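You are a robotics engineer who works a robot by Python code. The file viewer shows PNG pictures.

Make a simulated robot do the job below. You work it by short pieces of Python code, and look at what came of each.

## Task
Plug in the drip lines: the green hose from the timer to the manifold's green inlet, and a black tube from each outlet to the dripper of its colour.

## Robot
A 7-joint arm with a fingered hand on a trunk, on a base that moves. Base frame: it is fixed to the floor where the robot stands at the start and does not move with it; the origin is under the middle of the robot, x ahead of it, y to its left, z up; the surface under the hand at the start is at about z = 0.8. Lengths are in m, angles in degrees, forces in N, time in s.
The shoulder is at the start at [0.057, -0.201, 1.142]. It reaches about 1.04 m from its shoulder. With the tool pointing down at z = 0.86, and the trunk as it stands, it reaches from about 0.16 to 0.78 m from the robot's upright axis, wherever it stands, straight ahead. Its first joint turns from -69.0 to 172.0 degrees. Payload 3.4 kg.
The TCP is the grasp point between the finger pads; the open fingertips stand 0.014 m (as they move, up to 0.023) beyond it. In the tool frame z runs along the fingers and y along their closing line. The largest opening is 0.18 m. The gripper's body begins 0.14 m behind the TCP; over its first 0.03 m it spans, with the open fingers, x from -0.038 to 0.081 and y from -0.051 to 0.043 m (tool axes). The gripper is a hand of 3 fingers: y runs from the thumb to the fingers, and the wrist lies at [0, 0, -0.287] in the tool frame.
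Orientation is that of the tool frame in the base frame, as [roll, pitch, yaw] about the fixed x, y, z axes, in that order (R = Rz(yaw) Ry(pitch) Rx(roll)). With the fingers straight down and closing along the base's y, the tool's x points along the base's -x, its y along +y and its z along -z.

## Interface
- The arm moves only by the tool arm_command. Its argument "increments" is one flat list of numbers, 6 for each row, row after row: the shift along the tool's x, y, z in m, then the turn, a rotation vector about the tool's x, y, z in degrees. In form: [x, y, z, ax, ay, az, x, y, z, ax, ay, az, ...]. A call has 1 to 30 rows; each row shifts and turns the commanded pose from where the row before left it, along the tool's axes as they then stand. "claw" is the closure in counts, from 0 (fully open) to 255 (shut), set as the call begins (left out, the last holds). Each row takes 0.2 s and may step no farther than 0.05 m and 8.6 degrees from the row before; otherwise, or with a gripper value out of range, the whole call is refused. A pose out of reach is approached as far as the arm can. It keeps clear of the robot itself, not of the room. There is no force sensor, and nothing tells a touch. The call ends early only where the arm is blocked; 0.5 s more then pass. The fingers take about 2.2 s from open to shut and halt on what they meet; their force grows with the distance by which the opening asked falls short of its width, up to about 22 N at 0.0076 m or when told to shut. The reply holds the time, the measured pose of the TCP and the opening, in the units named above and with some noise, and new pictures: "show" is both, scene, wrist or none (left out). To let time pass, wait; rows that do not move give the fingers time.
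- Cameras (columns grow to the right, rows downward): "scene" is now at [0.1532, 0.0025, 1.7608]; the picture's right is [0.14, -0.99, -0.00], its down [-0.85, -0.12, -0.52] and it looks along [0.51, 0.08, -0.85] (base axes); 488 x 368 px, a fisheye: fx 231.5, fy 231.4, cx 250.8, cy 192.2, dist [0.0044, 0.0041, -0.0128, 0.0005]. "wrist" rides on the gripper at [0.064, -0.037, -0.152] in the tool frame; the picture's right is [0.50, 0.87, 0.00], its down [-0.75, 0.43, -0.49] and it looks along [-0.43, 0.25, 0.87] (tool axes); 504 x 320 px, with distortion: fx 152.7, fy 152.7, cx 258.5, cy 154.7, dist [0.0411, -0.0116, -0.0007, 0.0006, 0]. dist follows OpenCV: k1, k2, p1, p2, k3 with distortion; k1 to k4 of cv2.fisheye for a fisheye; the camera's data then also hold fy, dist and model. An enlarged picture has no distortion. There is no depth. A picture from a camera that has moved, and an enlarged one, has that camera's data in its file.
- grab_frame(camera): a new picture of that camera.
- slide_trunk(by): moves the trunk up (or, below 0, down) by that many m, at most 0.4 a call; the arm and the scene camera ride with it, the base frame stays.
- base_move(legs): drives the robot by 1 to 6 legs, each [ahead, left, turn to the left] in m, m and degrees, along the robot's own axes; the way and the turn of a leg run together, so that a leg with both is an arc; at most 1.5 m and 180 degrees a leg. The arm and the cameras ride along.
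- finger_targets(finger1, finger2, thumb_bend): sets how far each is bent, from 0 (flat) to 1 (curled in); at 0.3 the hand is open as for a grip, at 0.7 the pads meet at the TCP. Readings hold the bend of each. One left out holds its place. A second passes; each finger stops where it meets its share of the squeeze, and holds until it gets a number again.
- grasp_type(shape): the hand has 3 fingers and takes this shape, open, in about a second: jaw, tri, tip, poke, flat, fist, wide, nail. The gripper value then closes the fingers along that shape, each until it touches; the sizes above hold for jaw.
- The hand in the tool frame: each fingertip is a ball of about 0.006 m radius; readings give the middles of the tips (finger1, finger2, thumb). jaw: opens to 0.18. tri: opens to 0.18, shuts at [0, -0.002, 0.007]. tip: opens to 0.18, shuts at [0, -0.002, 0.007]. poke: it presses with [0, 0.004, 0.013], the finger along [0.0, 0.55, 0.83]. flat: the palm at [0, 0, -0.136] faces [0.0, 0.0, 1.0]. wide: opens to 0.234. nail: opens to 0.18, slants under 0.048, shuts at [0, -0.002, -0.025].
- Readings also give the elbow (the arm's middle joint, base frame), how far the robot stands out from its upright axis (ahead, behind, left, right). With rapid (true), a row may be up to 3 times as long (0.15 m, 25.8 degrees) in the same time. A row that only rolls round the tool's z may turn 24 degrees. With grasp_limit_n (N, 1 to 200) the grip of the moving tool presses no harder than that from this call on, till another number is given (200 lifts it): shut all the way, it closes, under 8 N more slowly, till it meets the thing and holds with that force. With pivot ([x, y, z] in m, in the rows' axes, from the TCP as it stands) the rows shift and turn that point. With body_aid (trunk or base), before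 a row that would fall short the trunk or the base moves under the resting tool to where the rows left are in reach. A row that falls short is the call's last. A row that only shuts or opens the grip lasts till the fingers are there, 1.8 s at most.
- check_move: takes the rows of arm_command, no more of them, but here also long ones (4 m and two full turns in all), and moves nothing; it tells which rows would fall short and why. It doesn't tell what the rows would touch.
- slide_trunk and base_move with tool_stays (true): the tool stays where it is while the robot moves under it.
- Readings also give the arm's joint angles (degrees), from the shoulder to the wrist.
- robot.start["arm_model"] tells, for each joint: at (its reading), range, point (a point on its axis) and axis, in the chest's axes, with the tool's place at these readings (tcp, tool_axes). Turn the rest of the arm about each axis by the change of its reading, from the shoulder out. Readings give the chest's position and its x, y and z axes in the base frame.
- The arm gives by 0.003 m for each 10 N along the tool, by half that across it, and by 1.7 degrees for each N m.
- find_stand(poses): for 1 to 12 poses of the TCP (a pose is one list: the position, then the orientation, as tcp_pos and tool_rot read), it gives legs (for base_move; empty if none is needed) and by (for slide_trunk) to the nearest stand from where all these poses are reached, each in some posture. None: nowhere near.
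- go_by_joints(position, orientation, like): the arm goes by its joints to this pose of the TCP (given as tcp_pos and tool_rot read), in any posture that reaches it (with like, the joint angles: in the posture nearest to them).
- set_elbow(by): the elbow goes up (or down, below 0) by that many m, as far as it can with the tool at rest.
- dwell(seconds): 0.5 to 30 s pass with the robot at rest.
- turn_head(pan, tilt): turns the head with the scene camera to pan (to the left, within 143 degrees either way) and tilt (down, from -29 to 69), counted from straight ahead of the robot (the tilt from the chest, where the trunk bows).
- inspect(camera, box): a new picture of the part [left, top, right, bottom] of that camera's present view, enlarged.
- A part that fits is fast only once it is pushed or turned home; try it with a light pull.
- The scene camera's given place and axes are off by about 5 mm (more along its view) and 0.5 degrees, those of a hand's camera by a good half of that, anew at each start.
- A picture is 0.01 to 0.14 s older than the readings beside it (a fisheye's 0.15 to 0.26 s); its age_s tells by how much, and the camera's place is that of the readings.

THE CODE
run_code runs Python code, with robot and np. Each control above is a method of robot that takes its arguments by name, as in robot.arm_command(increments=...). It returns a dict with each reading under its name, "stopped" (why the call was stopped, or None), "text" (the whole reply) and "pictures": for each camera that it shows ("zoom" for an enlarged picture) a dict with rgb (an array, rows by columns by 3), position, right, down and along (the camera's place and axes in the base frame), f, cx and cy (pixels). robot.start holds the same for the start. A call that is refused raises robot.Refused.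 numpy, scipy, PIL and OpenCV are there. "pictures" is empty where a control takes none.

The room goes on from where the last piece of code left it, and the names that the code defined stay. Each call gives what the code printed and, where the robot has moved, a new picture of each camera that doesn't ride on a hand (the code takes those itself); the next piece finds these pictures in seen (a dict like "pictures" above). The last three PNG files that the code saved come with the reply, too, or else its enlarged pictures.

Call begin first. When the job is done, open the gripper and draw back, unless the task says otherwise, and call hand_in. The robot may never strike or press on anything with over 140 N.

Request:
begin()

```text
The code runs in /workdir/runs/start0.
time: 0.0
tcp_pos: [0.4011, -0.1912, 1.1416]
tool_rot: [179.9, -0.1, 180.0]
width: 0.18
shape: jaw
bend: [0.3, 0.3, 0.3]
fingertips: [[0.083, 0.0483, 0.0071], [-0.0834, 0.0474, 0.0068], [0.0005, -0.0959, 0.007]]
joint angles: [2.8, 147.1, 21.2, 110.7, -32.9, 79.7, 119.0]
elbow: [0.1122, -0.3984, 1.4683]
trunk travel left (down, up): [-0.25, 0.292]
robot x, y, heading: [0.0032, -0.0008, -0.1]
stands out: [0.493, 0.255, 0.235, 0.489]
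chest position: [0.0396, -0.0045, 1.1433]
chest axes: [[0.992, 0.0005, -0.1259], [0.0, 1.0, 0.0041], [0.1259, -0.004, 0.992]]
head pan, tilt: [8.0, 58.7]
at 0 s; pictures: scene
```

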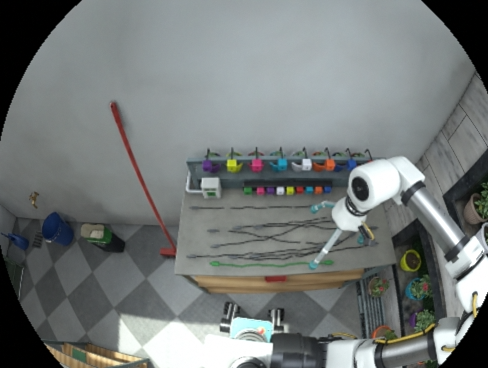

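```python
print(robot.start.keys())
print(robot.start['arm_model'])
print({k:v for k,v in robot.start['pictures']['scene'].items() if k!='rgb'})
r=robot.inspect(camera='scene',box=[170,135,400,295])
print(r['text'])
print({k:(v if k!='rgb' else v.shape) for k,v in r['pictures']['zoom'].items()})
r=robot.inspect(camera='scene',box=[180,140,290,220])
r=robot.inspect(camera='scene',box=[270,140,380,220])
```

```text
dict_keys(['stopped', 'text', 'time', 'tcp_pos', 'tool_rot', 'width', 'shape', 'bend', 'fingertips', 'joint angles', 'elbow', 'trunk travel left (down, up)', 'robot x, y, heading', 'stands out', 'chest position', 'chest axes', 'head pan, tilt', 'pictures', 'arm_model'])
{'at': [2.8, 147.09, 21.21, 110.74, -32.87, 79.7, 119.0], 'range': [[-66.0, 170.0], [-23.0, 147.0], [-147.0, 147.0], [2.0, 144.0], [-164.0, 164.0], [-115.0, 115.0], [-172.0, 172.0]], 'point': [[0.0171, -0.1214, 0.0008], [0.0171, -0.1963, 0.0011], [0.0121, -0.2586, 0.0982], [0.03, -0.3943, 0.3324], [0.1388, -0.353, 0.3524], [0.3188, -0.18, 0.3309], [0.3258, -0.1803, 0.2764]], 'axis': [[-0.0005, -1.0, 0.004], [-0.9987, 0.0003, -0.0512], [-0.0433, -0.5399, 0.8406], [-0.3869, 0.7848, 0.4841], [0.8767, 0.4758, -0.0705], [-0.48, 0.8747, -0.0668], [0.1273, -0.0058, -0.9918]], 'slides': [False, False, False, False, False, False, False], 'tcp': [0.3553, -0.1817, 0.0461], 'tool_axes': [[-0.9919, 0.0003, -0.1273], [0.001, 1.0, -0.0057], [0.1273, -0.0058, -0.9918]]}
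{'position': array([0.1532, 0.0025, 1.7608]), 'right': array([ 0.1383, -0.9904, -0.0044]), 'down': array([-0.8471, -0.116 , -0.5186]), 'along': array([ 0.5131,  0.0754, -0.855 ]), 'f': 231.5, 'cx': 250.8, 'cy': 192.2, 'fy': 231.4, 'dist': array([ 0.0044,  0.0041, -0.0128,  0.0005]), 'model': 'fisheye', 'age_s': 0.167}
1.74 times; it has an f, cx and cy of its own
{'position': array([0.1532, 0.0025, 1.7608]), 'right': array([ 0.1383, -0.9904, -0.0044]), 'down': array([-0.8471, -0.116 , -0.5186]), 'along': array([ 0.5131,  0.0754, -0.855 ]), 'f': 403.9, 'cx': 157.8, 'cy': 189.7, 'age_s': 0.167, 'rgb': (488, 488, 3)}
at 0 s; pictures: 002_zoom.png, 003_zoom.png, 004_zoom.png
```

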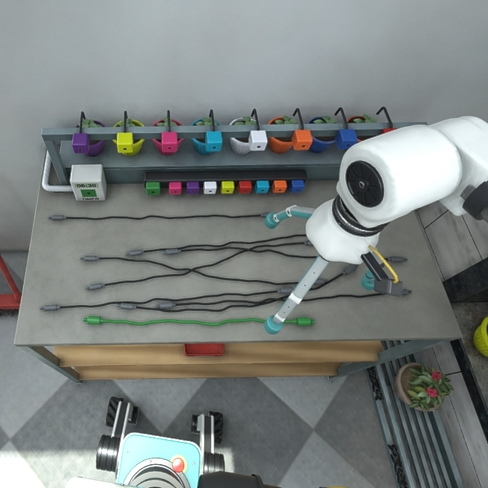

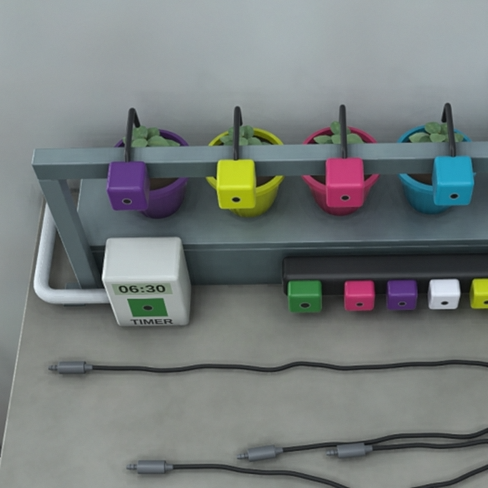

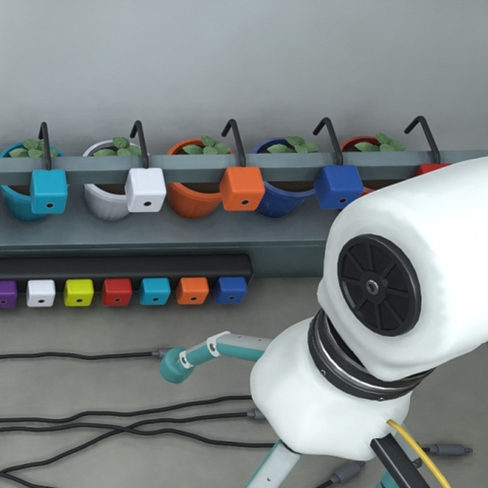

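```python
import time, os
from PIL import Image
import cv2
r=robot.grab_frame(camera='wrist')
print(r['text'])
print({k:(v if k!='rgb' else v.shape) for k,v in r['pictures']['wrist'].items()})
Image.fromarray(r['pictures']['wrist']['rgb']).resize((1008,640),Image.LANCZOS).save('w.png')
r=robot.inspect(camera='scene',box=[180,195,290,285])
Image.fromarray(r['pictures']['zoom']['rgb']).resize((976,976),Image.LANCZOS).save('z1.png')
r=robot.inspect(camera='scene',box=[280,195,390,285])
Image.fromarray(r['pictures']['zoom']['rgb']).resize((976,976),Image.LANCZOS).save('z2.png')
print(os.listdir('.'))
```

```text
taken
{'position': array([ 0.3384, -0.2271,  1.2927]), 'right': array([-4.991e-01,  8.666e-01,  7.000e-04]), 'down': array([0.7549, 0.4345, 0.4911]), 'along': array([ 0.4253,  0.2457, -0.8711]), 'f': 152.7, 'cx': 258.5, 'cy': 154.7, 'fy': 152.7, 'dist': array([ 0.0411, -0.0116, -0.0007,  0.0006,  0.    ]), 'model': 'radial', 'age_s': 0.021, 'rgb': (320, 504, 3)}
['now.json', '.link', '.new', '.mark', 'w.png', '.shown', 'z1.png', 'printed.txt', 'pics', 'z2.png']
at 0 s; pictures: w.png, z1.png, z2.png
```

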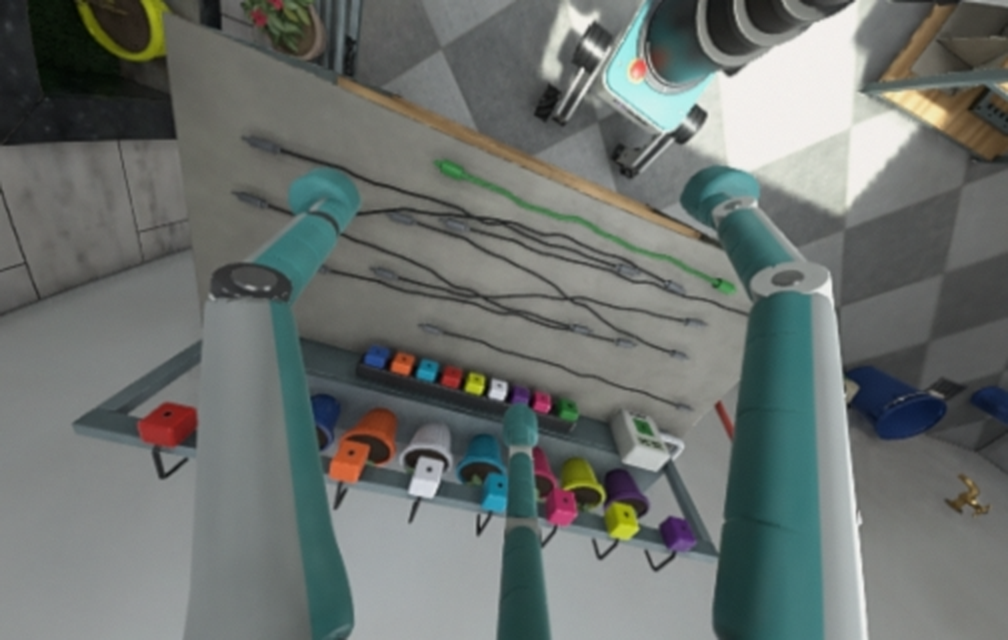

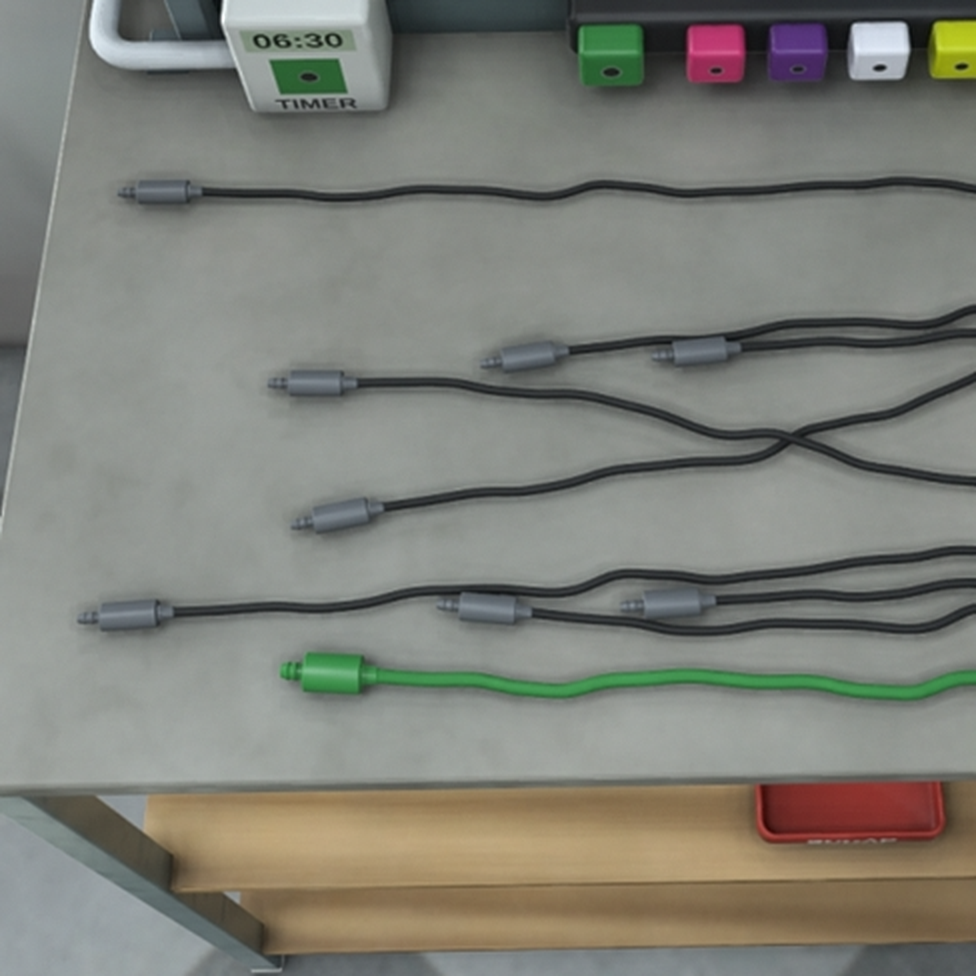

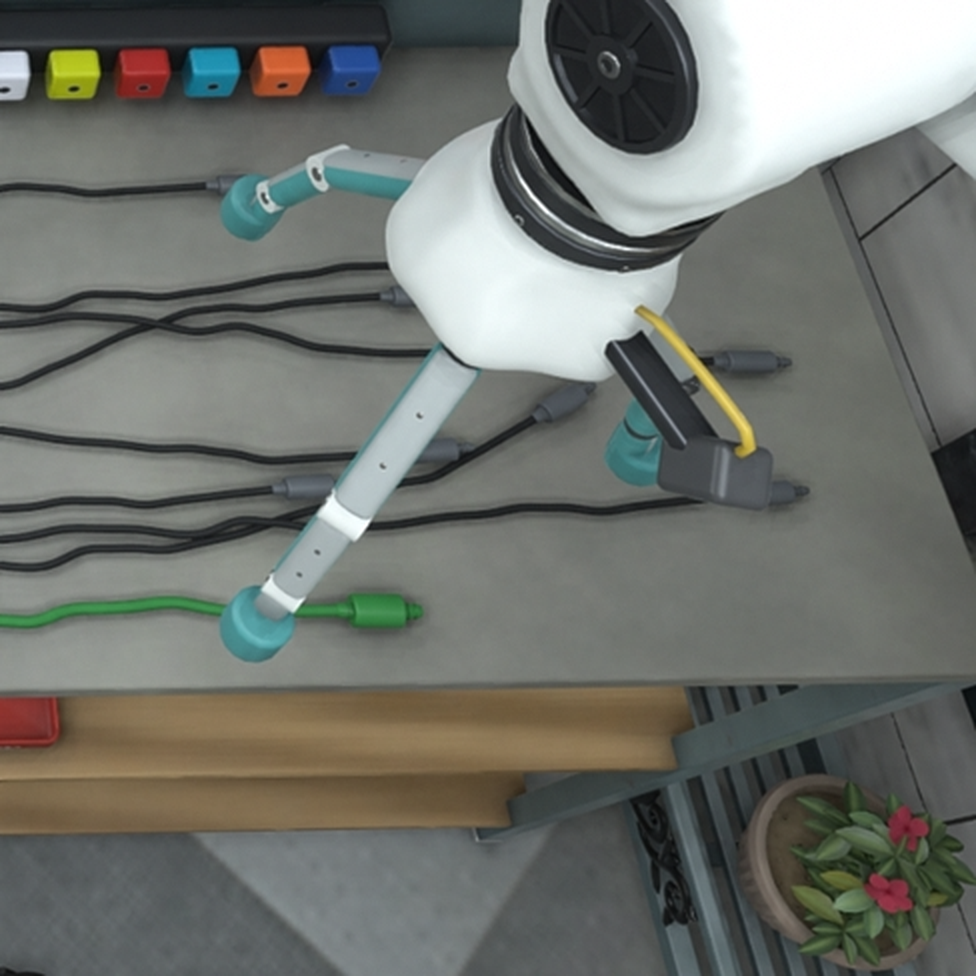

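```python
lib = r'''
import numpy as np, cv2, time, pickle
from PIL import Image, ImageDraw
from scipy.spatial.transform import Rotation as Rot
from scipy.optimize import least_squares
np.set_printoptions(precision=4,suppress=True,linewidth=150)
S={'last':None}
def A(*a): return np.array(a,float)
def unit(v): v=np.array(v,float); return v/np.linalg.norm(v)
def rpy2R(r): return Rot.from_euler('xyz',r,degrees=True).as_matrix()
def R2rpy(R): return Rot.from_matrix(R).as_euler('xyz',degrees=True)
def rv(v): return Rot.from_rotvec(np.radians(np.array(v,float))).as_matrix()
def upd(r):
    if 'tcp_pos' in r: S['last']=r
    if r.get('stopped'): print('STOPPED:',r['stopped'])
    return r
def cur():
    r=S['last']; return np.array(r['tcp_pos'],float), rpy2R(r['tool_rot'])
def st():
    r=S['last']; print('t',r['time'],'p',r['tcp_pos'],'rot',r['tool_rot'],'w',r['width'],'q',r['joint angles'],'base',r['robot x, y, heading'],'trunk',r['trunk travel left (down, up)'])
def rows_between(p0,R0,p1,R1,step=0.04,astep=7.5,n=None):
    d=np.linalg.norm(p1-p0); w=Rot.from_matrix(R0.T@R1).as_rotvec(); a=np.degrees(np.linalg.norm(w))
    if n is None: n=max(1,int(np.ceil(max(d/step,a/astep)-1e-9)))
    rows=[];R=R0.copy()
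    for i in range(n):
        rows.append(list(R.T@((p1-p0)/n))+list(np.degrees(w)/n))
        R=R@Rot.from_rotvec(w/n).as_matrix()
    return rows
def flat(rows): return [float(x) for r in rows for x in r]
def ray(pic,uv):
    uv=np.array(uv,float); fy=pic.get('fy',pic['f'])
    x=(uv[0]-pic['cx'])/pic['f']; y=(uv[1]-pic['cy'])/fy
    if 'dist' in pic and pic.get('model') in('fisheye','radial'):
        pt=np.array([[[x,y]]])
        if pic['model']=='fisheye': x,y=cv2.fisheye.undistortPoints(pt,np.eye(3),np.array(pic['dist'],float))[0,0]
        else: x,y=cv2.undistortPoints(pt,np.eye(3),np.array(pic['dist'],float))[0,0]
    return np.array(pic['position'],float),unit(x*pic['right']+y*pic['down']+pic['along'])
def proj(pic,P):
    P=np.atleast_2d(np.array(P,float))-pic['position']
    c=np.stack([P@pic['right'],P@pic['down'],P@pic['along']],1)
    x=c[:,0]/c[:,2]; y=c[:,1]/c[:,2]
    if 'dist' in pic and pic.get('model')=='fisheye':
        k=pic['dist']; rr=np.hypot(c[:,0],c[:,1]); th=np.arctan2(rr,c[:,2]); td=th*(1+k[0]*th**2+k[1]*th**4+k[2]*th**6+k[3]*th**8)
        x=td*c[:,0]/np.maximum(rr,1e-9); y=td*c[:,1]/np.maximum(rr,1e-9)
    elif 'dist' in pic and pic.get('model')=='radial':
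        k=pic['dist']; r2=x*x+y*y; s=1+k[0]*r2+k[1]*r2*r2+k[4]*r2**3
        x,y=x*s+2*k[2]*x*y+k[3]*(r2+2*x*x), y*s+k[2]*(r2+2*y*y)+2*k[3]*x*y
    o=np.stack([x*pic['f']+pic['cx'],y*pic.get('fy',pic['f'])+pic['cy']],1)
    return o[0] if len(o)==1 else o
def onz(pic,uv,z):
    o,d=ray(pic,uv); return o+d*(z-o[2])/d[2]
def onplane(pic,uv,p,n):
    o,d=ray(pic,uv); return o+d*((np.array(p)-o)@n)/(d@n)
def tri(obs):
    M=np.zeros((3,3));b=np.zeros(3);rs=[ray(p,u) for p,u in obs]
    for o,d in rs:
        Q=np.eye(3)-np.outer(d,d); M+=Q; b+=Q@o
    X=np.linalg.solve(M,b)
    return X,[np.linalg.norm(np.cross(X-o,d)) for o,d in rs]
def save(img,name,s=1):
    im=Image.fromarray(img)
    if s!=1: im=im.resize((int(im.width*s),int(im.height*s)),Image.LANCZOS)
    im.save(name)
'''
open('lib1.py','w').write(lib); exec(lib)
upd(robot.start)
S0=robot.start['pictures']['scene']; W0=r0=None
def go(p=None,R=None,step=0.04,astep=7.5,claw=None,n=None,**kw):
    p0,R0=cur()
    p=p0 if p is None else np.array(p,float); R=R0 if R is None else R
    rows=rows_between(p0,R0,p,R,step,astep,n)
    while rows:
        a=dict(increments=flat(rows[:30]),**kw)
        if claw is not None: a['claw']=claw
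        r=upd(robot.arm_command(**a)); rows=rows[30:]
        if r['stopped']: break
    return r
RD=rpy2R([180,0,180])
p0,R0=cur()
print(robot.check_move(increments=flat(rows_between(p0,R0,A(0.3,-0.55,1.15),RD)))['text'])
for uv in [(175,274),(397,265),(184,195)]:
    print(onz(S0,uv,0.8))
r=go(A(0.3,-0.55,1.15),RD,claw=200,show='both'); print(r['text'])
```

```text
every row is in reach
fingertips at the last pose, as now bent (base frame): [[0.216, -0.501, 1.144], [0.382, -0.501, 1.144], [0.299, -0.645, 1.144]]
[0.2805 0.3518 0.8   ]
[ 0.424 -0.655  0.8  ]
[0.6687 0.4134 0.8   ]
time: 3.4
tcp_pos: [0.2964, -0.5479, 1.1511]
tool_rot: [179.8, -0.1, 180.0]
width: 0.0378
shape: jaw
bend: [0.61, 0.61, 0.62]
fingertips: [[0.0218, 0.0128, 0.0074], [-0.0222, 0.0127, 0.0062], [0.0002, -0.0267, 0.0085]]
joint angles: [40.6, 129.9, -24.7, 94.2, -56.0, 101.3, 77.5]
elbow: [-0.0501, -0.5063, 1.3549]
joints allow a turn about the tool's z of: [100.0, -250.0]
trunk travel left (down, up): [-0.25, 0.292]
robot x, y, heading: [0.0032, -0.0008, -0.1]
stands out: [0.364, 0.256, 0.235, 0.659]
chest position: [0.0388, -0.007, 1.1443]
chest axes: [[0.9922, 0.0007, -0.1245], [0.0, 1.0, 0.0058], [0.1245, -0.0058, 0.9922]]
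head pan, tilt: [8.0, 58.7]
at 3 s; pictures: scene
```

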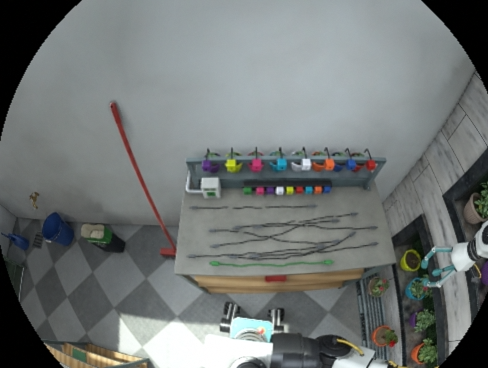

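```python
lib2=r'''
TH=np.radians(8.1)
def setframe(th,org):
    global EU,EV,EZ,RB,OB
    EU=A(np.cos(th),np.sin(th),0); EV=A(-np.sin(th),np.cos(th),0); EZ=A(0,0,1); RB=np.stack([EU,EV,EZ],1); OB=np.array(org,float)
setframe(TH,[0,0,0])
def B2W(b): return np.array(b,float)@RB.T+OB
def W2B(w): return (np.array(w,float)-OB)@RB
def zoom(cam,box):
    return robot.inspect(camera=cam,box=[float(b) for b in box])['pictures']['zoom']
def warp(pics,P):
    h,w,_=P.shape; acc=np.zeros((h,w,3)); ws=np.zeros((h,w))
    for pic in pics:
        uv=proj(pic,P.reshape(-1,3)).reshape(h,w,2).astype(np.float32)
        H,W=pic['rgb'].shape[:2]
        m=np.minimum(np.minimum(uv[...,0],W-1-uv[...,0]),np.minimum(uv[...,1],H-1-uv[...,1])).clip(0,40)**2
        m=m*(((P-pic['position'])@pic['along'])>0)
        acc+=cv2.remap(pic['rgb'],uv[...,0],uv[...,1],cv2.INTER_CUBIC)*m[...,None]; ws+=m
    return (acc/np.maximum(ws,1e-6)[...,None]).clip(0,255).astype(np.uint8)
def ortho(pics,u0,u1,v0,v1,z,res=0.001,grid=0.05):
    us=np.arange(u1,u0,-res); vs=np.arange(v1,v0,-res)
    V,U=np.meshgrid(vs,us); P=B2W(np.stack([U,V,np.full_like(U,z)],-1))
    img=warp(pics,P)
    if grid:
        img=img.copy()
        for u in np.arange(np.ceil(u0/grid)*grid,u1,grid):
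            y=int(round((u1-u)/res)); cv2.line(img,(0,y),(8,y),(255,255,0),1); cv2.putText(img,'%.2f'%u,(10,y+4),0,0.38,(255,255,0),1,cv2.LINE_AA)
        for v in np.arange(np.ceil(v0/grid)*grid,v1,grid):
            x=int(round((v1-v)/res)); cv2.line(img,(x,img.shape[0]-8),(x,img.shape[0]),(255,255,0),1); cv2.putText(img,'%.2f'%v,(x-16,img.shape[0]-11),0,0.36,(255,255,0),1,cv2.LINE_AA)
    return img
def tiles(x0,x1,y0,y1,sz=80,ov=12):
    nx=max(1,int(np.ceil((x1-x0-ov)/(sz-ov)))); ny=max(1,int(np.ceil((y1-y0-ov)/(sz-ov))))
    xs=np.linspace(x0,x1-sz,nx) if nx>1 else [(x0+x1-sz)/2]; ys=np.linspace(y0,y1-sz,ny) if ny>1 else [(y0+y1-sz)/2]
    return [zoom('scene',[x,y,x+sz,y+sz]) for y in ys for x in xs]
'''
open('lib2.py','w').write(lib2); exec(lib2)
T0=tiles(168,402,140,284)
print(len(T0),T0[0]['f'],T0[0]['rgb'].shape, T0[0]['along'],T0[1]['along'],T0[0]['cx'],T0[1]['cx'])
save(ortho(T0,0.30,0.85,-0.74,0.36,0.803,res=0.0008),'o.png')
```

```text
8 1324.2 (488, 488, 3) [ 0.5141  0.0769 -0.8543] [ 0.5141  0.0769 -0.8543] 503.5 191.2
at 3 s; pictures: o.png
```

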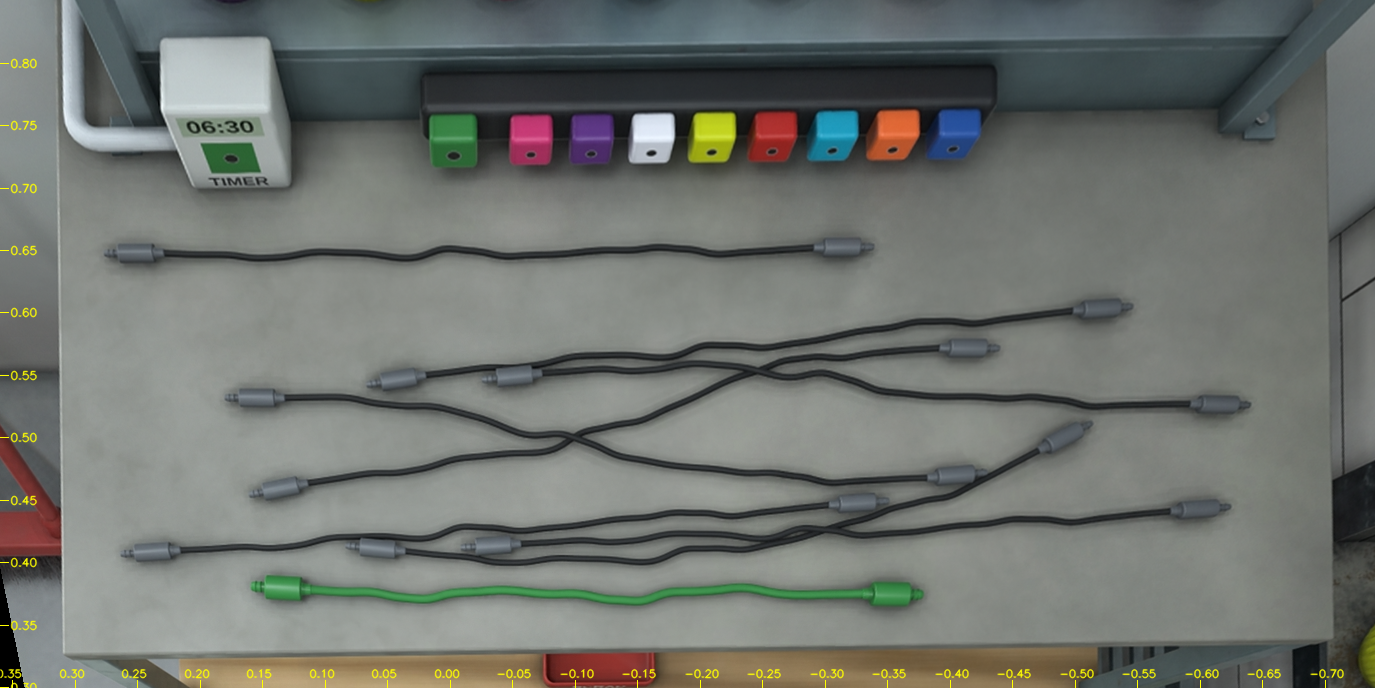

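```python
W0={'position': A(0.3384,-0.2271,1.2927),'right':A(-0.4991,0.8666,0.0007),'down':A(0.7549,0.4345,0.4911),'along':A(0.4253,0.2457,-0.8711),'f':152.7,'cx':258.5,'cy':154.7,'fy':152.7,'dist':A(0.0411,-0.0116,-0.0007,0.0006,0),'model':'radial'}
Sc=seen['scene']
def so(u,v): return proj(Sc,B2W([u,v,0.803]))
for n,a,b in [('timer',so(.724,.175),(645,425)),('gin',so(.726,-.003),(567,405)),('blue',so(.732,-.402),(379,354)),('purpleD',(210,169),(675,526)),('orangeD',(330,168),(349,461)),('plug',so(.443,-.6),(262,145)),('gplug',so(.374,-.353),(450,170))]:
    X,e=tri([(Sc,a),(W0,A(*b)/2)]); print(n,W2B(X),np.round(e,4))
z=zoom('scene',[410,215,488,305]); save(z['rgb'],'a.png',1.5)
w=robot.grab_frame(camera='wrist')['pictures']['wrist']; save(w['rgb'],'w.png',2)
```

```text
timer [0.6887 0.1642 0.8576] [0.0023 0.0023]
gin [ 0.6986 -0.0047  0.8515] [0.0017 0.0017]
blue [ 0.6814 -0.3685  0.8846] [0.0012 0.0012]
purpleD [0.6945 0.1415 1.0423] [0.0002 0.0002]
orangeD [ 0.6826 -0.3305  1.0647] [0.0001 0.0001]
plug [ 0.4903 -0.69    0.6552] [0.002 0.002]
gplug [ 0.3728 -0.3446  0.8237] [0.0039 0.0039]
at 3 s; pictures: a.png, w.png
```

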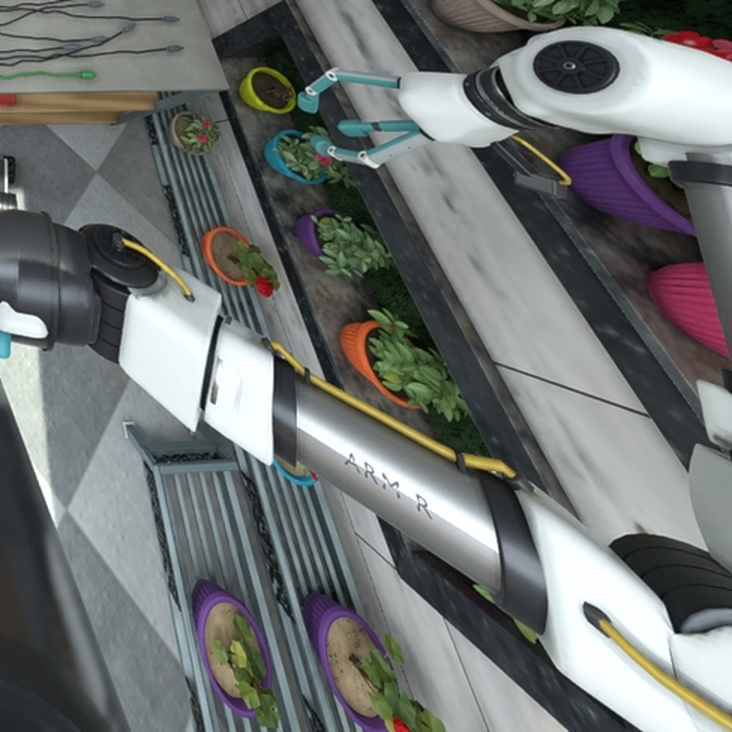

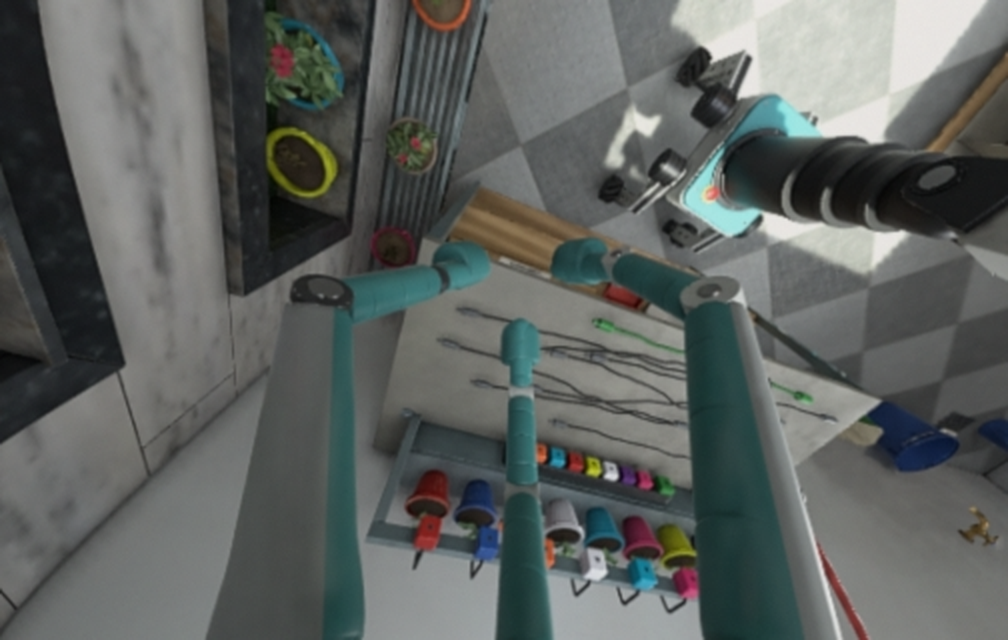

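```python
def RT(tilt=0,yaw=0,roll=0,spin=0):
    return RB@rv([0,0,yaw])@rv([roll,0,0])@rv([0,-tilt,0])@RD@rv([0,0,spin])
def chk(p,R):
    p0,R0=cur(); print(robot.check_move(increments=flat(rows_between(p0,R0,np.array(p),R,0.1,20)))['text'].split('\n')[0])
def goto(p,R=None,tol=0.0007,it=2,**kw):
    r=go(p,R,**kw)
    if r['stopped']: return r
    kw.pop('n',None)
    for i in range(it):
        p1,R1=cur()
        if np.linalg.norm(p1-p)<tol: break
        r=go(p,R,**kw)
    return r
def wrist():
    p=robot.grab_frame(camera='wrist')['pictures']['wrist']; p['tcp']=cur(); return p
Pw=B2W([0.5,-0.35,1.05]); chk(Pw,RT(35))
r=go(B2W([0.42,-0.40,1.1]),RT(20),claw=215)
r=go(Pw,RT(35)); st()
print(r['text'])
w=wrist(); save(w['rgb'],'w.png',2)
```

```text
every row is in reach
t 6.6 p [0.5469, -0.2753, 1.0516] rot [-179.7, 34.9, -171.9] w 0.0286 q [5.0, 133.9, 5.0, 121.1, -67.9, 38.4, 119.7] base [0.0034, -0.0007, -0.1] trunk [-0.25, 0.292]
time: 6.6
tcp_pos: [0.5469, -0.2753, 1.0516]
tool_rot: [-179.7, 34.9, -171.9]
width: 0.0286
shape: jaw
bend: [0.64, 0.64, 0.64]
fingertips: [[0.0181, 0.0096, 0.0069], [-0.0182, 0.0101, 0.0072], [0.0004, -0.0203, 0.0072]]
joint angles: [5.0, 133.9, 5.0, 121.1, -67.9, 38.4, 119.7]
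elbow: [0.1, -0.4773, 1.4095]
joints allow a turn about the tool's z of: [70.0, -290.0]
trunk travel left (down, up): [-0.25, 0.292]
robot x, y, heading: [0.0034, -0.0007, -0.1]
stands out: [0.575, 0.255, 0.235, 0.567]
chest position: [0.0389, -0.0056, 1.1448]
chest axes: [[0.9921, 0.0004, -0.1253], [0.0001, 1.0, 0.0042], [0.1253, -0.0042, 0.9921]]
head pan, tilt: [8.0, 58.7]
at 7 s; pictures: scene, w.png
```

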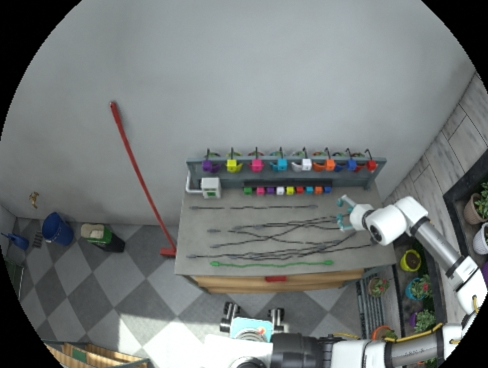

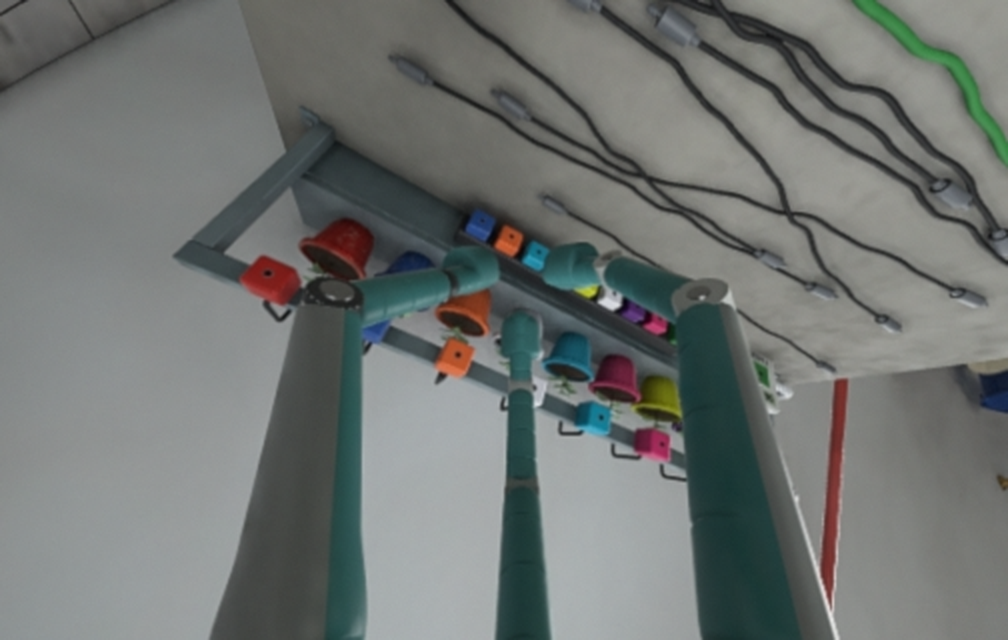

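```python
names=['T','G','Mpink','Mpurple','Mwhite','Myellow','Mred','Mcyan','Morange','Mblue','Dpurple','Dyellow','Dpink','Dcyan','Dwhite','Dorange','Dblue','Dred']
def faceimg(pics,u,v0,v1,z0,z1,res=0.001):
    zs=np.arange(z1,z0,-res); vs=np.arange(v1,v0,-res); V,Z=np.meshgrid(vs,zs)
    return warp(pics,B2W(np.stack([np.full_like(V,u),V,Z],-1)))
t=time.time()
def wtiles(x0,x1,y0,y1,sz=84,ov=10):
    nx=max(1,int(np.ceil((x1-x0-ov)/(sz-ov)))); ny=max(1,int(np.ceil((y1-y0-ov)/(sz-ov))))
    xs=np.linspace(x0,x1-sz,nx) if nx>1 else [(x0+x1-sz)/2]; ys=np.linspace(y0,y1-sz,ny) if ny>1 else [(y0+y1-sz)/2]
    return [zoom('wrist',[x,y,x+sz,y+sz]) for y in ys for x in xs]
Wt=wtiles(110,400,90,250)
print(len(Wt),time.time()-t,Wt[0]['f'],Wt[0]['rgb'].shape)
a=faceimg(T0,0.69,-0.6,0.25,0.8,1.12,0.0008); b=faceimg(Wt,0.69,-0.6,0.25,0.8,1.12,0.0008)
save(np.vstack([a,b]),'f.png')
```

```text
12 6.570180416107178 586.9 (319, 504, 3)
at 7 s; pictures: f.png
```

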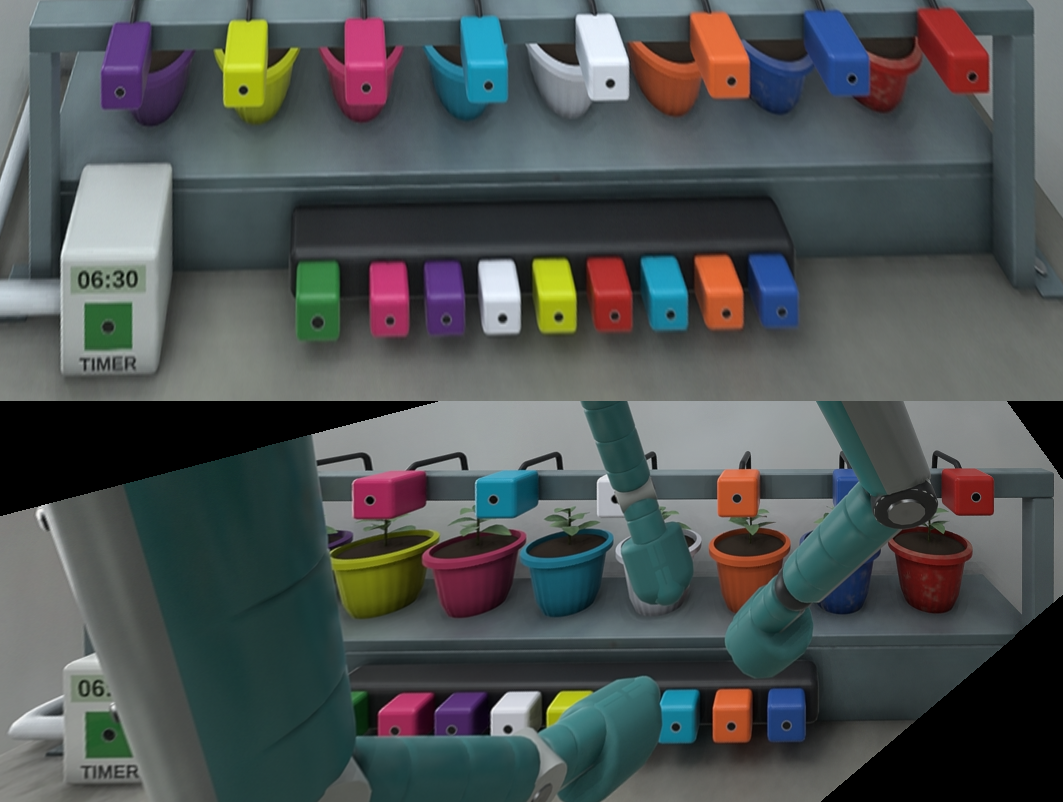

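```python
sp=dict(zip(names,[(108,327),(318,323),(390,321),(446,320),(502,318),(558,317),(614,316),(670,315),(726,314),(781,312),(120,93),(243,90),(366,88),(488,86),(610,83),(731,81),(852,78),(972,76)]))
wp=dict(T=(108,735),Mpink=(398,731),Mpurple=(453,731),Mwhite=(510,730),Mcyan=(679,728),Morange=(732,727),Mblue=(787,726),Dpink=(370,500),Dcyan=(494,499),Dorange=(737,498),Dred=(961,497))
def fp(px,py): return B2W([0.69,0.25-0.0008*px,1.12-0.0008*py])
X0={}
for n in wp:
    X,e=tri([(T0[0],proj(T0[0],fp(*sp[n]))),(Wt[0],proj(Wt[0],fp(wp[n][0],wp[n][1]-401)))]); X0[n]=X; print(n,W2B(X),np.round(e,4))
```

```text
T [0.6921 0.165  0.8525] [0.0013 0.0013]
Mpink [ 0.6968 -0.0624  0.8508] [0.0006 0.0006]
Mpurple [ 0.6967 -0.1077  0.8512] [0.0009 0.0009]
Mwhite [ 0.6978 -0.1533  0.8511] [0.0009 0.0009]
Mcyan [ 0.7    -0.2908  0.8505] [0.0006 0.0006]
Morange [ 0.6981 -0.3352  0.8536] [0.0012 0.0012]
Mblue [ 0.699  -0.3803  0.8537] [0.0013 0.0013]
Dpink [ 0.6953 -0.0423  1.0403] [0.0015 0.0015]
Dcyan [ 0.6969 -0.1414  1.0405] [0.0012 0.0012]
Dorange [ 0.7    -0.3396  1.0406] [0.0017 0.0017]
Dred [ 0.7016 -0.5306  1.0427] [0.0074 0.0074]
at 7 s; pictures: none, as the robot has not moved
```

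```python
for n in names:
    if n not in X0 or n=='Dred': X0[n]=onplane(T0[0],proj(T0[0],fp(*sp[n])),B2W([0.698,0,0]),EU)
def patch(pic,X,half=0.016,res=0.0002):
    g=np.arange(-half,half+1e-9,res); V,Z=np.meshgrid(-g,-g)
    P=X+V[...,None]*EV+Z[...,None]*EZ
    return warp([pic],P),P
def findhole(pic,X,big=False,half=0.016,res=0.0002):
    img,P=patch(pic,X,half,res); g=img.astype(np.float32).max(2)
    r0=(0.0040 if big else 0.0031)/res
    n=int(r0*2.2); yy,xx=np.mgrid[-n:n+1,-n:n+1]; rr=np.hypot(xx,yy)
    t=np.clip((rr-r0)/3+0.5,0,1).astype(np.float32)
    m=cv2.matchTemplate(g,t,cv2.TM_CCOEFF_NORMED); _,sc,_,loc=cv2.minMaxLoc(m)
    x,y=loc
    if not(0<x<m.shape[1]-1 and 0<y<m.shape[0]-1): return None,0,img
    dx=0.5*(m[y,x-1]-m[y,x+1])/(m[y,x-1]-2*m[y,x]+m[y,x+1]); dy=0.5*(m[y-1,x]-m[y+1,x])/(m[y-1,x]-2*m[y,x]+m[y+1,x])
    cx,cy=x+dx+n,y+dy+n
    Q=P[0,0]+cx*(P[0,1]-P[0,0])+cy*(P[1,0]-P[0,0])
    img=img.copy(); cv2.circle(img,(int(round(cx)),int(round(cy))),1,(255,255,255),-1)
    return Q,sc,img
def wzoom_at(X,w,sz=(84,53.3)):
    uv=proj(w,X)
    if (X-w['position'])@w['along']<0.02 or not(25<uv[0]<480 and 20<uv[1]<300): return None
    x0=np.clip(uv[0]-sz[0]/2,0,504-sz[0]); y0=np.clip(uv[1]-sz[1]/2,0,320-sz[1])
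    return zoom('wrist',[x0,y0,x0+sz[0],y0+sz[1]])
OBS=[]
def survey(maxd=0.42):
    w=wrist(); ims=[]; zs=[]
    for n in names:
        X=X0[n]
        d=X-w['position']
        if np.linalg.norm(d)>maxd or unit(d)@EU<0.45: continue
        z=None
        for zz in zs:
            uv=proj(zz,X)
            if 60<uv[0]<444 and 60<uv[1]<260: z=zz
        if z is None:
            z=wzoom_at(X,w)
            if z is None: continue
            zs.append(z)
        Q,sc,img=findhole(z,X,n in 'TG')
        if sc>0.8:
            OBS.append(dict(n=n,pic={k:v for k,v in z.items() if k!='rgb'},uv=proj(z,Q),sc=sc,tcp=w['tcp'],k=S['k'],cam='w'))
        ims.append((n,round(sc,2),img))
    S['k']+=1
    return ims
S['k']=0
t=time.time()
ims=survey(); print([(a,b) for a,b,c in ims],time.time()-t)
go(B2W([0.55,-0.25,0.97]),RT(45),claw=120)
ims2=survey(); print([(a,b) for a,b,c in ims2])
save(np.hstack([c for a,b,c in ims2]),'h.png')
print(OBS[-1]['pic'])
```

```text
[('Dwhite', 0.74), ('Dorange', 0.91), ('Dblue', 0.5), ('Dred', 0.95)] 2.8229739665985107
[('Mpink', 0.93), ('Mpurple', 0.94), ('Mwhite', 0.89), ('Myellow', 0.92), ('Mred', 0.94), ('Mcyan', 0.93), ('Morange', 0.91), ('Mblue', 0.94), ('Dpink', 0.92), ('Dcyan', 0.85), ('Dwhite', 0.89), ('Dorange', 0.9), ('Dblue', 0.87)]
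{'position': array([ 0.4311, -0.2298,  1.0312]), 'right': array([-0.4751,  0.8059, -0.3533]), 'down': array([0.1156, 0.4552, 0.8829]), 'along': array([ 0.8723,  0.3786, -0.3093]), 'f': 933.4, 'cx': 1215.0, 'cy': 146.1, 'age_s': 0.042}
at 8 s; pictures: scene
```

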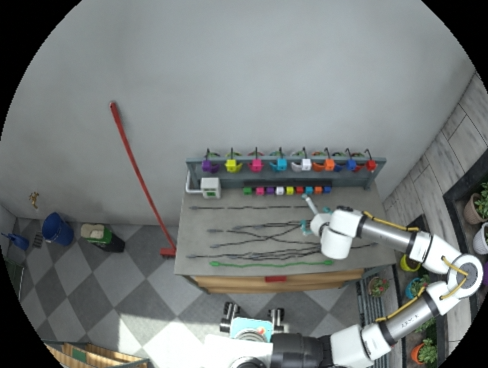

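```python
def grid(ims,cols=7):
    ims=list(ims); h,w=ims[0].shape[:2]
    while len(ims)%cols: ims.append(np.zeros_like(ims[0]))
    return np.vstack([np.hstack(ims[i:i+cols]) for i in range(0,len(ims),cols)])
poses=[((0.58,-0.42,0.93),(30,0,0,0)),((0.58,-0.50,1.03),(45,0,0,-30)),((0.58,-0.30,1.05),(25,0,0,-50)),((0.58,-0.12,0.93),(30,0,0,20)),((0.60,-0.10,1.03),(55,0,0,-20)),((0.58,0.05,0.95),(40,0,0,-40)),((0.58,0.12,1.02),(35,10,0,10))]
for b,o in poses:
    p=B2W(b);R=RT(*o)
    r=go(p,R); 
    if r['stopped']: break
    robot.dwell(seconds=0.5); upd(robot.dwell(seconds=0.5))
    ims=survey(0.36); print(W2B(cur()[0]),S['last']['joint angles'],[(a,b) for a,b,c in ims])
save(grid([c for a,b,c in ims],4),'h.png')
print(len(OBS))
```

```text
[ 0.5774 -0.4167  0.9325] [-28.5, 119.3, 27.6, 104.2, -82.6, 45.9, 115.6] [('Mcyan', 0.95), ('Morange', 0.92), ('Mblue', 0.95), ('Dwhite', 0.88), ('Dorange', 0.62), ('Dblue', 0), ('Dred', 0)]
[ 0.5819 -0.5026  1.03  ] [-14.4, 100.8, 28.8, 102.6, -87.9, 50.1, 72.8] [('Dorange', 0), ('Dblue', 0), ('Dred', 0)]
[ 0.5804 -0.299   1.0495] [-24.5, 135.0, 38.1, 101.9, -67.7, 58.7, 72.2] [('Dcyan', 0.94), ('Dwhite', 0.89), ('Dorange', 0.89)]
[ 0.5787 -0.1366  0.9419] [-61.3, 142.6, 76.0, 111.5, -102.0, 71.2, 173.1] [('G', 0.83), ('Mpink', 0.93), ('Mpurple', 0.93), ('Mwhite', 0.89), ('Myellow', 0.92), ('Mred', 0), ('Mcyan', 0.83), ('Dyellow', 0.86), ('Dpink', 0.92), ('Dcyan', 0.91), ('Dwhite', 0.4), ('Dorange', 0.89)]
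[ 0.6014 -0.0992  1.031 ] [-53.7, 147.2, 76.1, 124.2, -124.6, 74.0, 162.5] [('Mpink', 0.92), ('Mpurple', 0.91), ('Mwhite', 0.88), ('Myellow', 0.91), ('Dyellow', 0.89), ('Dpink', 0.93), ('Dcyan', 0.48), ('Dwhite', 0.89)]
[ 0.5983 -0.0804  1.0189] [-67.4, 147.1, 88.6, 123.0, -127.5, 81.7, 152.9] [('Mpink', 0.92), ('Mpurple', 0.91), ('Mwhite', 0.88), ('Dyellow', 0.88), ('Dpink', 0.91), ('Dcyan', 0.44), ('Dwhite', 0.88)]
[ 0.5983 -0.0803  1.0189] [-67.4, 147.1, 88.6, 123.0, -127.5, 81.7, 152.9] [('Mpink', 0.92), ('Mpurple', 0.91), ('Mwhite', 0.88), ('Dyellow', 0.88), ('Dpink', 0.91), ('Dcyan', 0.44), ('Dwhite', 0.88)]
51
at 27 s; pictures: scene, h.png
```

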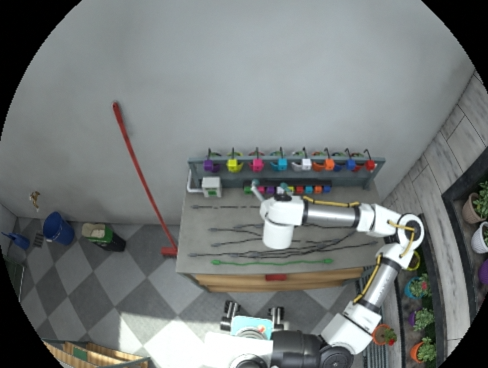

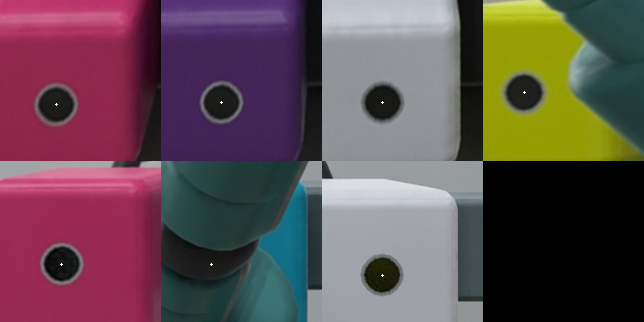

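```python
print(S['last']['text'])
AM=robot.start['arm_model']
Q0=np.array(AM['at']); QR=np.array(AM['range']); PT=np.array(AM['point']); AX=np.array([unit(a) for a in AM['axis']])
TCP0=np.array(AM['tcp']); TA0=Rot.from_matrix(np.array(AM['tool_axes']).T).as_matrix()
def chest(r=None):
    r=r or S['last']; return np.array(r['chest position']),Rot.from_matrix(np.array(r['chest axes']).T).as_matrix()
def fk(q,ch=None,pts=False):
    c,C=ch or chest()
    R=np.eye(3);t=np.zeros(3);P=[]
    for i in range(7):
        P.append(R@PT[i]+t)
        Ri=rv(AX[i]*(q[i]-Q0[i])); ti=PT[i]-Ri@PT[i]
        t=R@ti+t; R=R@Ri
    p=C@(R@TCP0+t)+c; Rr=C@R@TA0
    if pts: return p,Rr,np.array(P)@C.T+c
    return p,Rr
p,R,P=fk(S['last']['joint angles'],pts=True); print(p,R2rpy(R)); print(W2B(P))
# wall on the right, from floor line / bench
for uv in [(383,195),(400,226),(420,250),(430,300),(445,345)]: print(uv,W2B(onz(seen['scene'],uv,0.0)))
```

```text
time: 27.2
tcp_pos: [0.6036, 0.0048, 1.0189]
tool_rot: [-153.5, 47.8, -136.7]
width: 0.095
shape: jaw
bend: [0.49, 0.49, 0.49]
fingertips: [[0.0469, 0.0271, 0.0074], [-0.0464, 0.0265, 0.008], [0.0004, -0.0536, 0.0067]]
joint angles: [-67.4, 147.1, 88.6, 123.0, -127.5, 81.7, 152.9]
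elbow: [0.3834, -0.384, 1.2456]
trunk travel left (down, up): [-0.255, 0.288]
robot x, y, heading: [0.0032, -0.0008, -0.1]
stands out: [0.641, 0.255, 0.235, 0.452]
chest position: [0.0373, -0.0032, 1.1535]
chest axes: [[0.9933, 0.0004, -0.1155], [0.0, 1.0, 0.0032], [0.1155, -0.0032, 0.9933]]
head pan, tilt: [8.0, 58.7]
[0.6007 0.0097 1.0215] [-153.1662   47.7032 -136.3644]
[[ 0.0363 -0.131   1.1519]
 [ 0.0257 -0.2052  1.152 ]
 [ 0.1092 -0.2803  1.1789]
 [ 0.3243 -0.4315  1.2458]
 [ 0.3714 -0.3234  1.2519]
 [ 0.3666 -0.0796  1.194 ]
 [ 0.4105 -0.0787  1.1609]]
(383, 195) [ 1.1765 -1.3258  0.    ]
(400, 226) [ 0.8338 -1.4264 -0.    ]
(420, 250) [ 0.5707 -1.6057  0.    ]
(430, 300) [ 0.0766 -1.6178  0.    ]
(445, 345) [-0.4263 -1.7836 -0.    ]
at 27 s; pictures: none, as the robot has not moved
```

```python
def go(p=None,R=None,step=0.04,astep=7.5,claw=None,n=None,quiet=False,**kw):
    p0,R0=cur()
    p=p0 if p is None else np.array(p,float); R=R0 if R is None else R
    rows=rows_between(p0,R0,p,R,step,astep,n)
    while rows:
        a=dict(increments=flat(rows[:30]),**kw)
        if claw is not None: a['claw']=claw
        r=upd(robot.arm_command(**a)); rows=rows[30:]
        if r['stopped']: break
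    p1,R1=cur(); e=np.linalg.norm(p1-p); ea=np.degrees(Rot.from_matrix(R1.T@R).magnitude())
    r['ok']=(e<0.008 and ea<2.5 and not r['stopped'])
    if not r['ok'] and not quiet: print('OFF by %.4f m %.1f deg'%(e,ea),r['text'][:200].replace('\n',' | ') if 'short' in r['text'] else '')
    return r
r=go(B2W([0.52,-0.25,1.05]),RT(30)); st(); print(r['elbow'])
r=upd(robot.set_elbow(by=0.2)); st(); print(r['elbow'])
```

```text
t 28.8 p [0.547, -0.1748, 1.0489] rot [179.4, 29.9, -172.3] w 0.095 q [-43.8, 122.5, 73.2, 118.0, -87.8, 76.2, 142.5] base [0.0031, -0.0008, -0.1] trunk [-0.252, 0.29]
[0.2423, -0.5093, 1.2792]
t 30.8 p [0.5486, -0.1761, 1.0484] rot [179.8, 30.1, -172.3] w 0.095 q [-6.2, 146.8, 18.4, 119.4, -60.9, 38.0, 129.5] base [0.0031, -0.0009, -0.1] trunk [-0.252, 0.29]
[0.1614, -0.4065, 1.457]
at 31 s; pictures: scene
```

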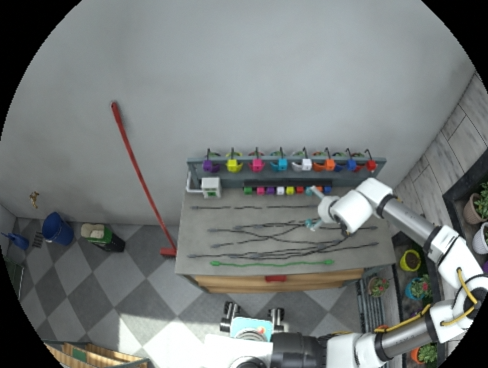

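```python
def corr(pic,c):
    # correction in camera axes: translation c[:3] (m), rotation c[3:] (deg)
    M=Rot.from_matrix(np.stack([pic['right'],pic['down'],pic['along']],1)).as_matrix()
    q=dict(pic); q['position']=pic['position']+M@c[:3]; M2=M@rv(c[3:6]); q['right'],q['down'],q['along']=M2.T
    return q
def BA(OBS,sp=0.0004,sr=0.08,verbose=True):
    ns=sorted(set(o['n'] for o in OBS),key=names.index); ks=sorted(set(o['k'] for o in OBS))
    def un(x): return x[:6],x[6:6+3*len(ns)].reshape(-1,3),x[6+3*len(ns):].reshape(-1,6)
    def res(x):
        c,X,D=un(x); out=[]
        for o in OBS:
            p=corr(o['pic'],c+D[ks.index(o['k'])]); out.append((proj(p,X[ns.index(o['n'])])-o['uv'])/1.0)
        out=np.concatenate(out)
        return np.concatenate([out,c[:3]/0.004,c[3:]/0.4,(D[:,:3]/sp).ravel(),(D[:,3:]/sr).ravel(),((X-np.array([X0[n] for n in ns]))/0.02).ravel()])
    x0=np.concatenate([np.zeros(6),np.array([X0[n] for n in ns]).ravel(),np.zeros(6*len(ks))])
    s=least_squares(res,x0,loss='soft_l1',f_scale=2,x_scale='jac'); c,X,D=un(s.x)
    cov=np.linalg.inv(s.jac.T@s.jac); sd=np.sqrt(np.diag(cov))
    e=s.fun[:2*len(OBS)].reshape(-1,2)
    if verbose:
        print('c',c,'sd',sd[:6]); print('rms px',np.sqrt((e**2).mean()),'max',np.abs(e).max())
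        for i,n in enumerate(ns): print(n,W2B(X[i]),sd[6+3*i:9+3*i],sum(o['n']==n for o in OBS))
        print(D)
    return c,dict(zip(ns,X)),e
CW,XS,e=BA(OBS)
```

```text
c [-0.0016 -0.0033  0.0045  0.208   0.0306  0.0892] sd [0.0009 0.001  0.0013 0.1487 0.1424 0.1545]
rms px 0.20909429768788582 max 0.587922928778255
G [ 0.696  -0.0028  0.8467] [0.013  0.0109 0.0107] 1
Mpink [ 0.701  -0.0595  0.8435] [0.0017 0.001  0.0017] 5
Mpurple [ 0.7016 -0.1054  0.8437] [0.0016 0.0008 0.0017] 5
Mwhite [ 0.7023 -0.1512  0.8437] [0.0015 0.0008 0.0017] 5
Myellow [ 0.7029 -0.1971  0.8437] [0.0015 0.0008 0.0017] 3
Mred [ 0.695  -0.2443  0.8489] [0.0166 0.0051 0.0103] 1
Mcyan [ 0.7039 -0.2889  0.8439] [0.0012 0.0008 0.0017] 3
Morange [ 0.7047 -0.3347  0.8438] [0.0015 0.0009 0.0019] 2
Mblue [ 0.7053 -0.3807  0.8439] [0.0015 0.0009 0.0019] 2
Dyellow [0.6995 0.0594 1.0329] [0.0028 0.0028 0.0013] 4
Dpink [ 0.7007 -0.0403  1.0331] [0.0019 0.0011 0.0013] 5
Dcyan [ 0.7024 -0.1398  1.0333] [0.0013 0.0008 0.0014] 3
Dwhite [ 0.7038 -0.2395  1.0333] [0.0011 0.0008 0.0015] 6
Dorange [ 0.7049 -0.3393  1.0336] [0.001  0.0008 0.0017] 4
Dblue [ 0.6992 -0.4358  1.0338] [0.0191 0.0062 0.0019] 1
Dred [ 0.6954 -0.5335  1.0372] [0.0187 0.0054 0.0056] 1
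[[ 0.      0.0001 -0.     -0.0254  0.0108 -0.007 ]
 [-0.0003 -0.0002  0.      0.0341 -0.077   0.0428]
 [ 0.0002  0.0004 -0.0001 -0.1175  0.0452 -0.0142]
 [ 0.0001 -0.0003 -0.0001  0.0471  0.0101  0.0183]
 [ 0.0001 -0.0005  0.0005  0.1374  0.021  -0.0068]
 [ 0.0004 -0.0002 -0.0001  0.0316  0.0803 -0.0561]
 [-0.0003  0.0003 -0.0001 -0.0423 -0.0464  0.0129]
 [-0.0002  0.0003 -0.0001 -0.0469 -0.0433  0.0121]]
at 31 s; pictures: none, as the robot has not moved
```

```python
setframe(np.radians(8.87),[0,0,0])
r=go(B2W([0.52,-0.33,1.2]),RT(45),claw=220)
r=go(B2W([0.58,-0.28,1.36]),RT(105)); st(); print(r['fingertips'],r['elbow'])
def szoom_at(X,half=40):
    s=robot.grab_frame(camera='scene')['pictures']['scene']; uv=proj(s,X)
    return zoom('scene',[uv[0]-half,uv[1]-half,uv[0]+half,uv[1]+half])
p,R=cur()
z=szoom_at(p-R[:,2]*0.09,62); save(z['rgb'],'a.png',1.8)
w=wrist(); z=wzoom_at(p,w,(126,80)); save(z['rgb'],'b.png',1.8)
```

```text
t 35.2 p [0.6147, -0.189, 1.3575] rot [0.0, 75.1, 9.0] w 0.0248 q [-45.4, 110.6, 89.1, 136.2, -154.9, 59.8, 172.6] base [0.0032, -0.0008, -0.1] trunk [-0.252, 0.29]
[[0.0148, 0.0089, 0.0072], [-0.0164, 0.0083, 0.0074], [-0.0002, -0.0188, 0.0072]] [0.1854, -0.5461, 1.2441]
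at 35 s; pictures: scene, a.png, b.png
```

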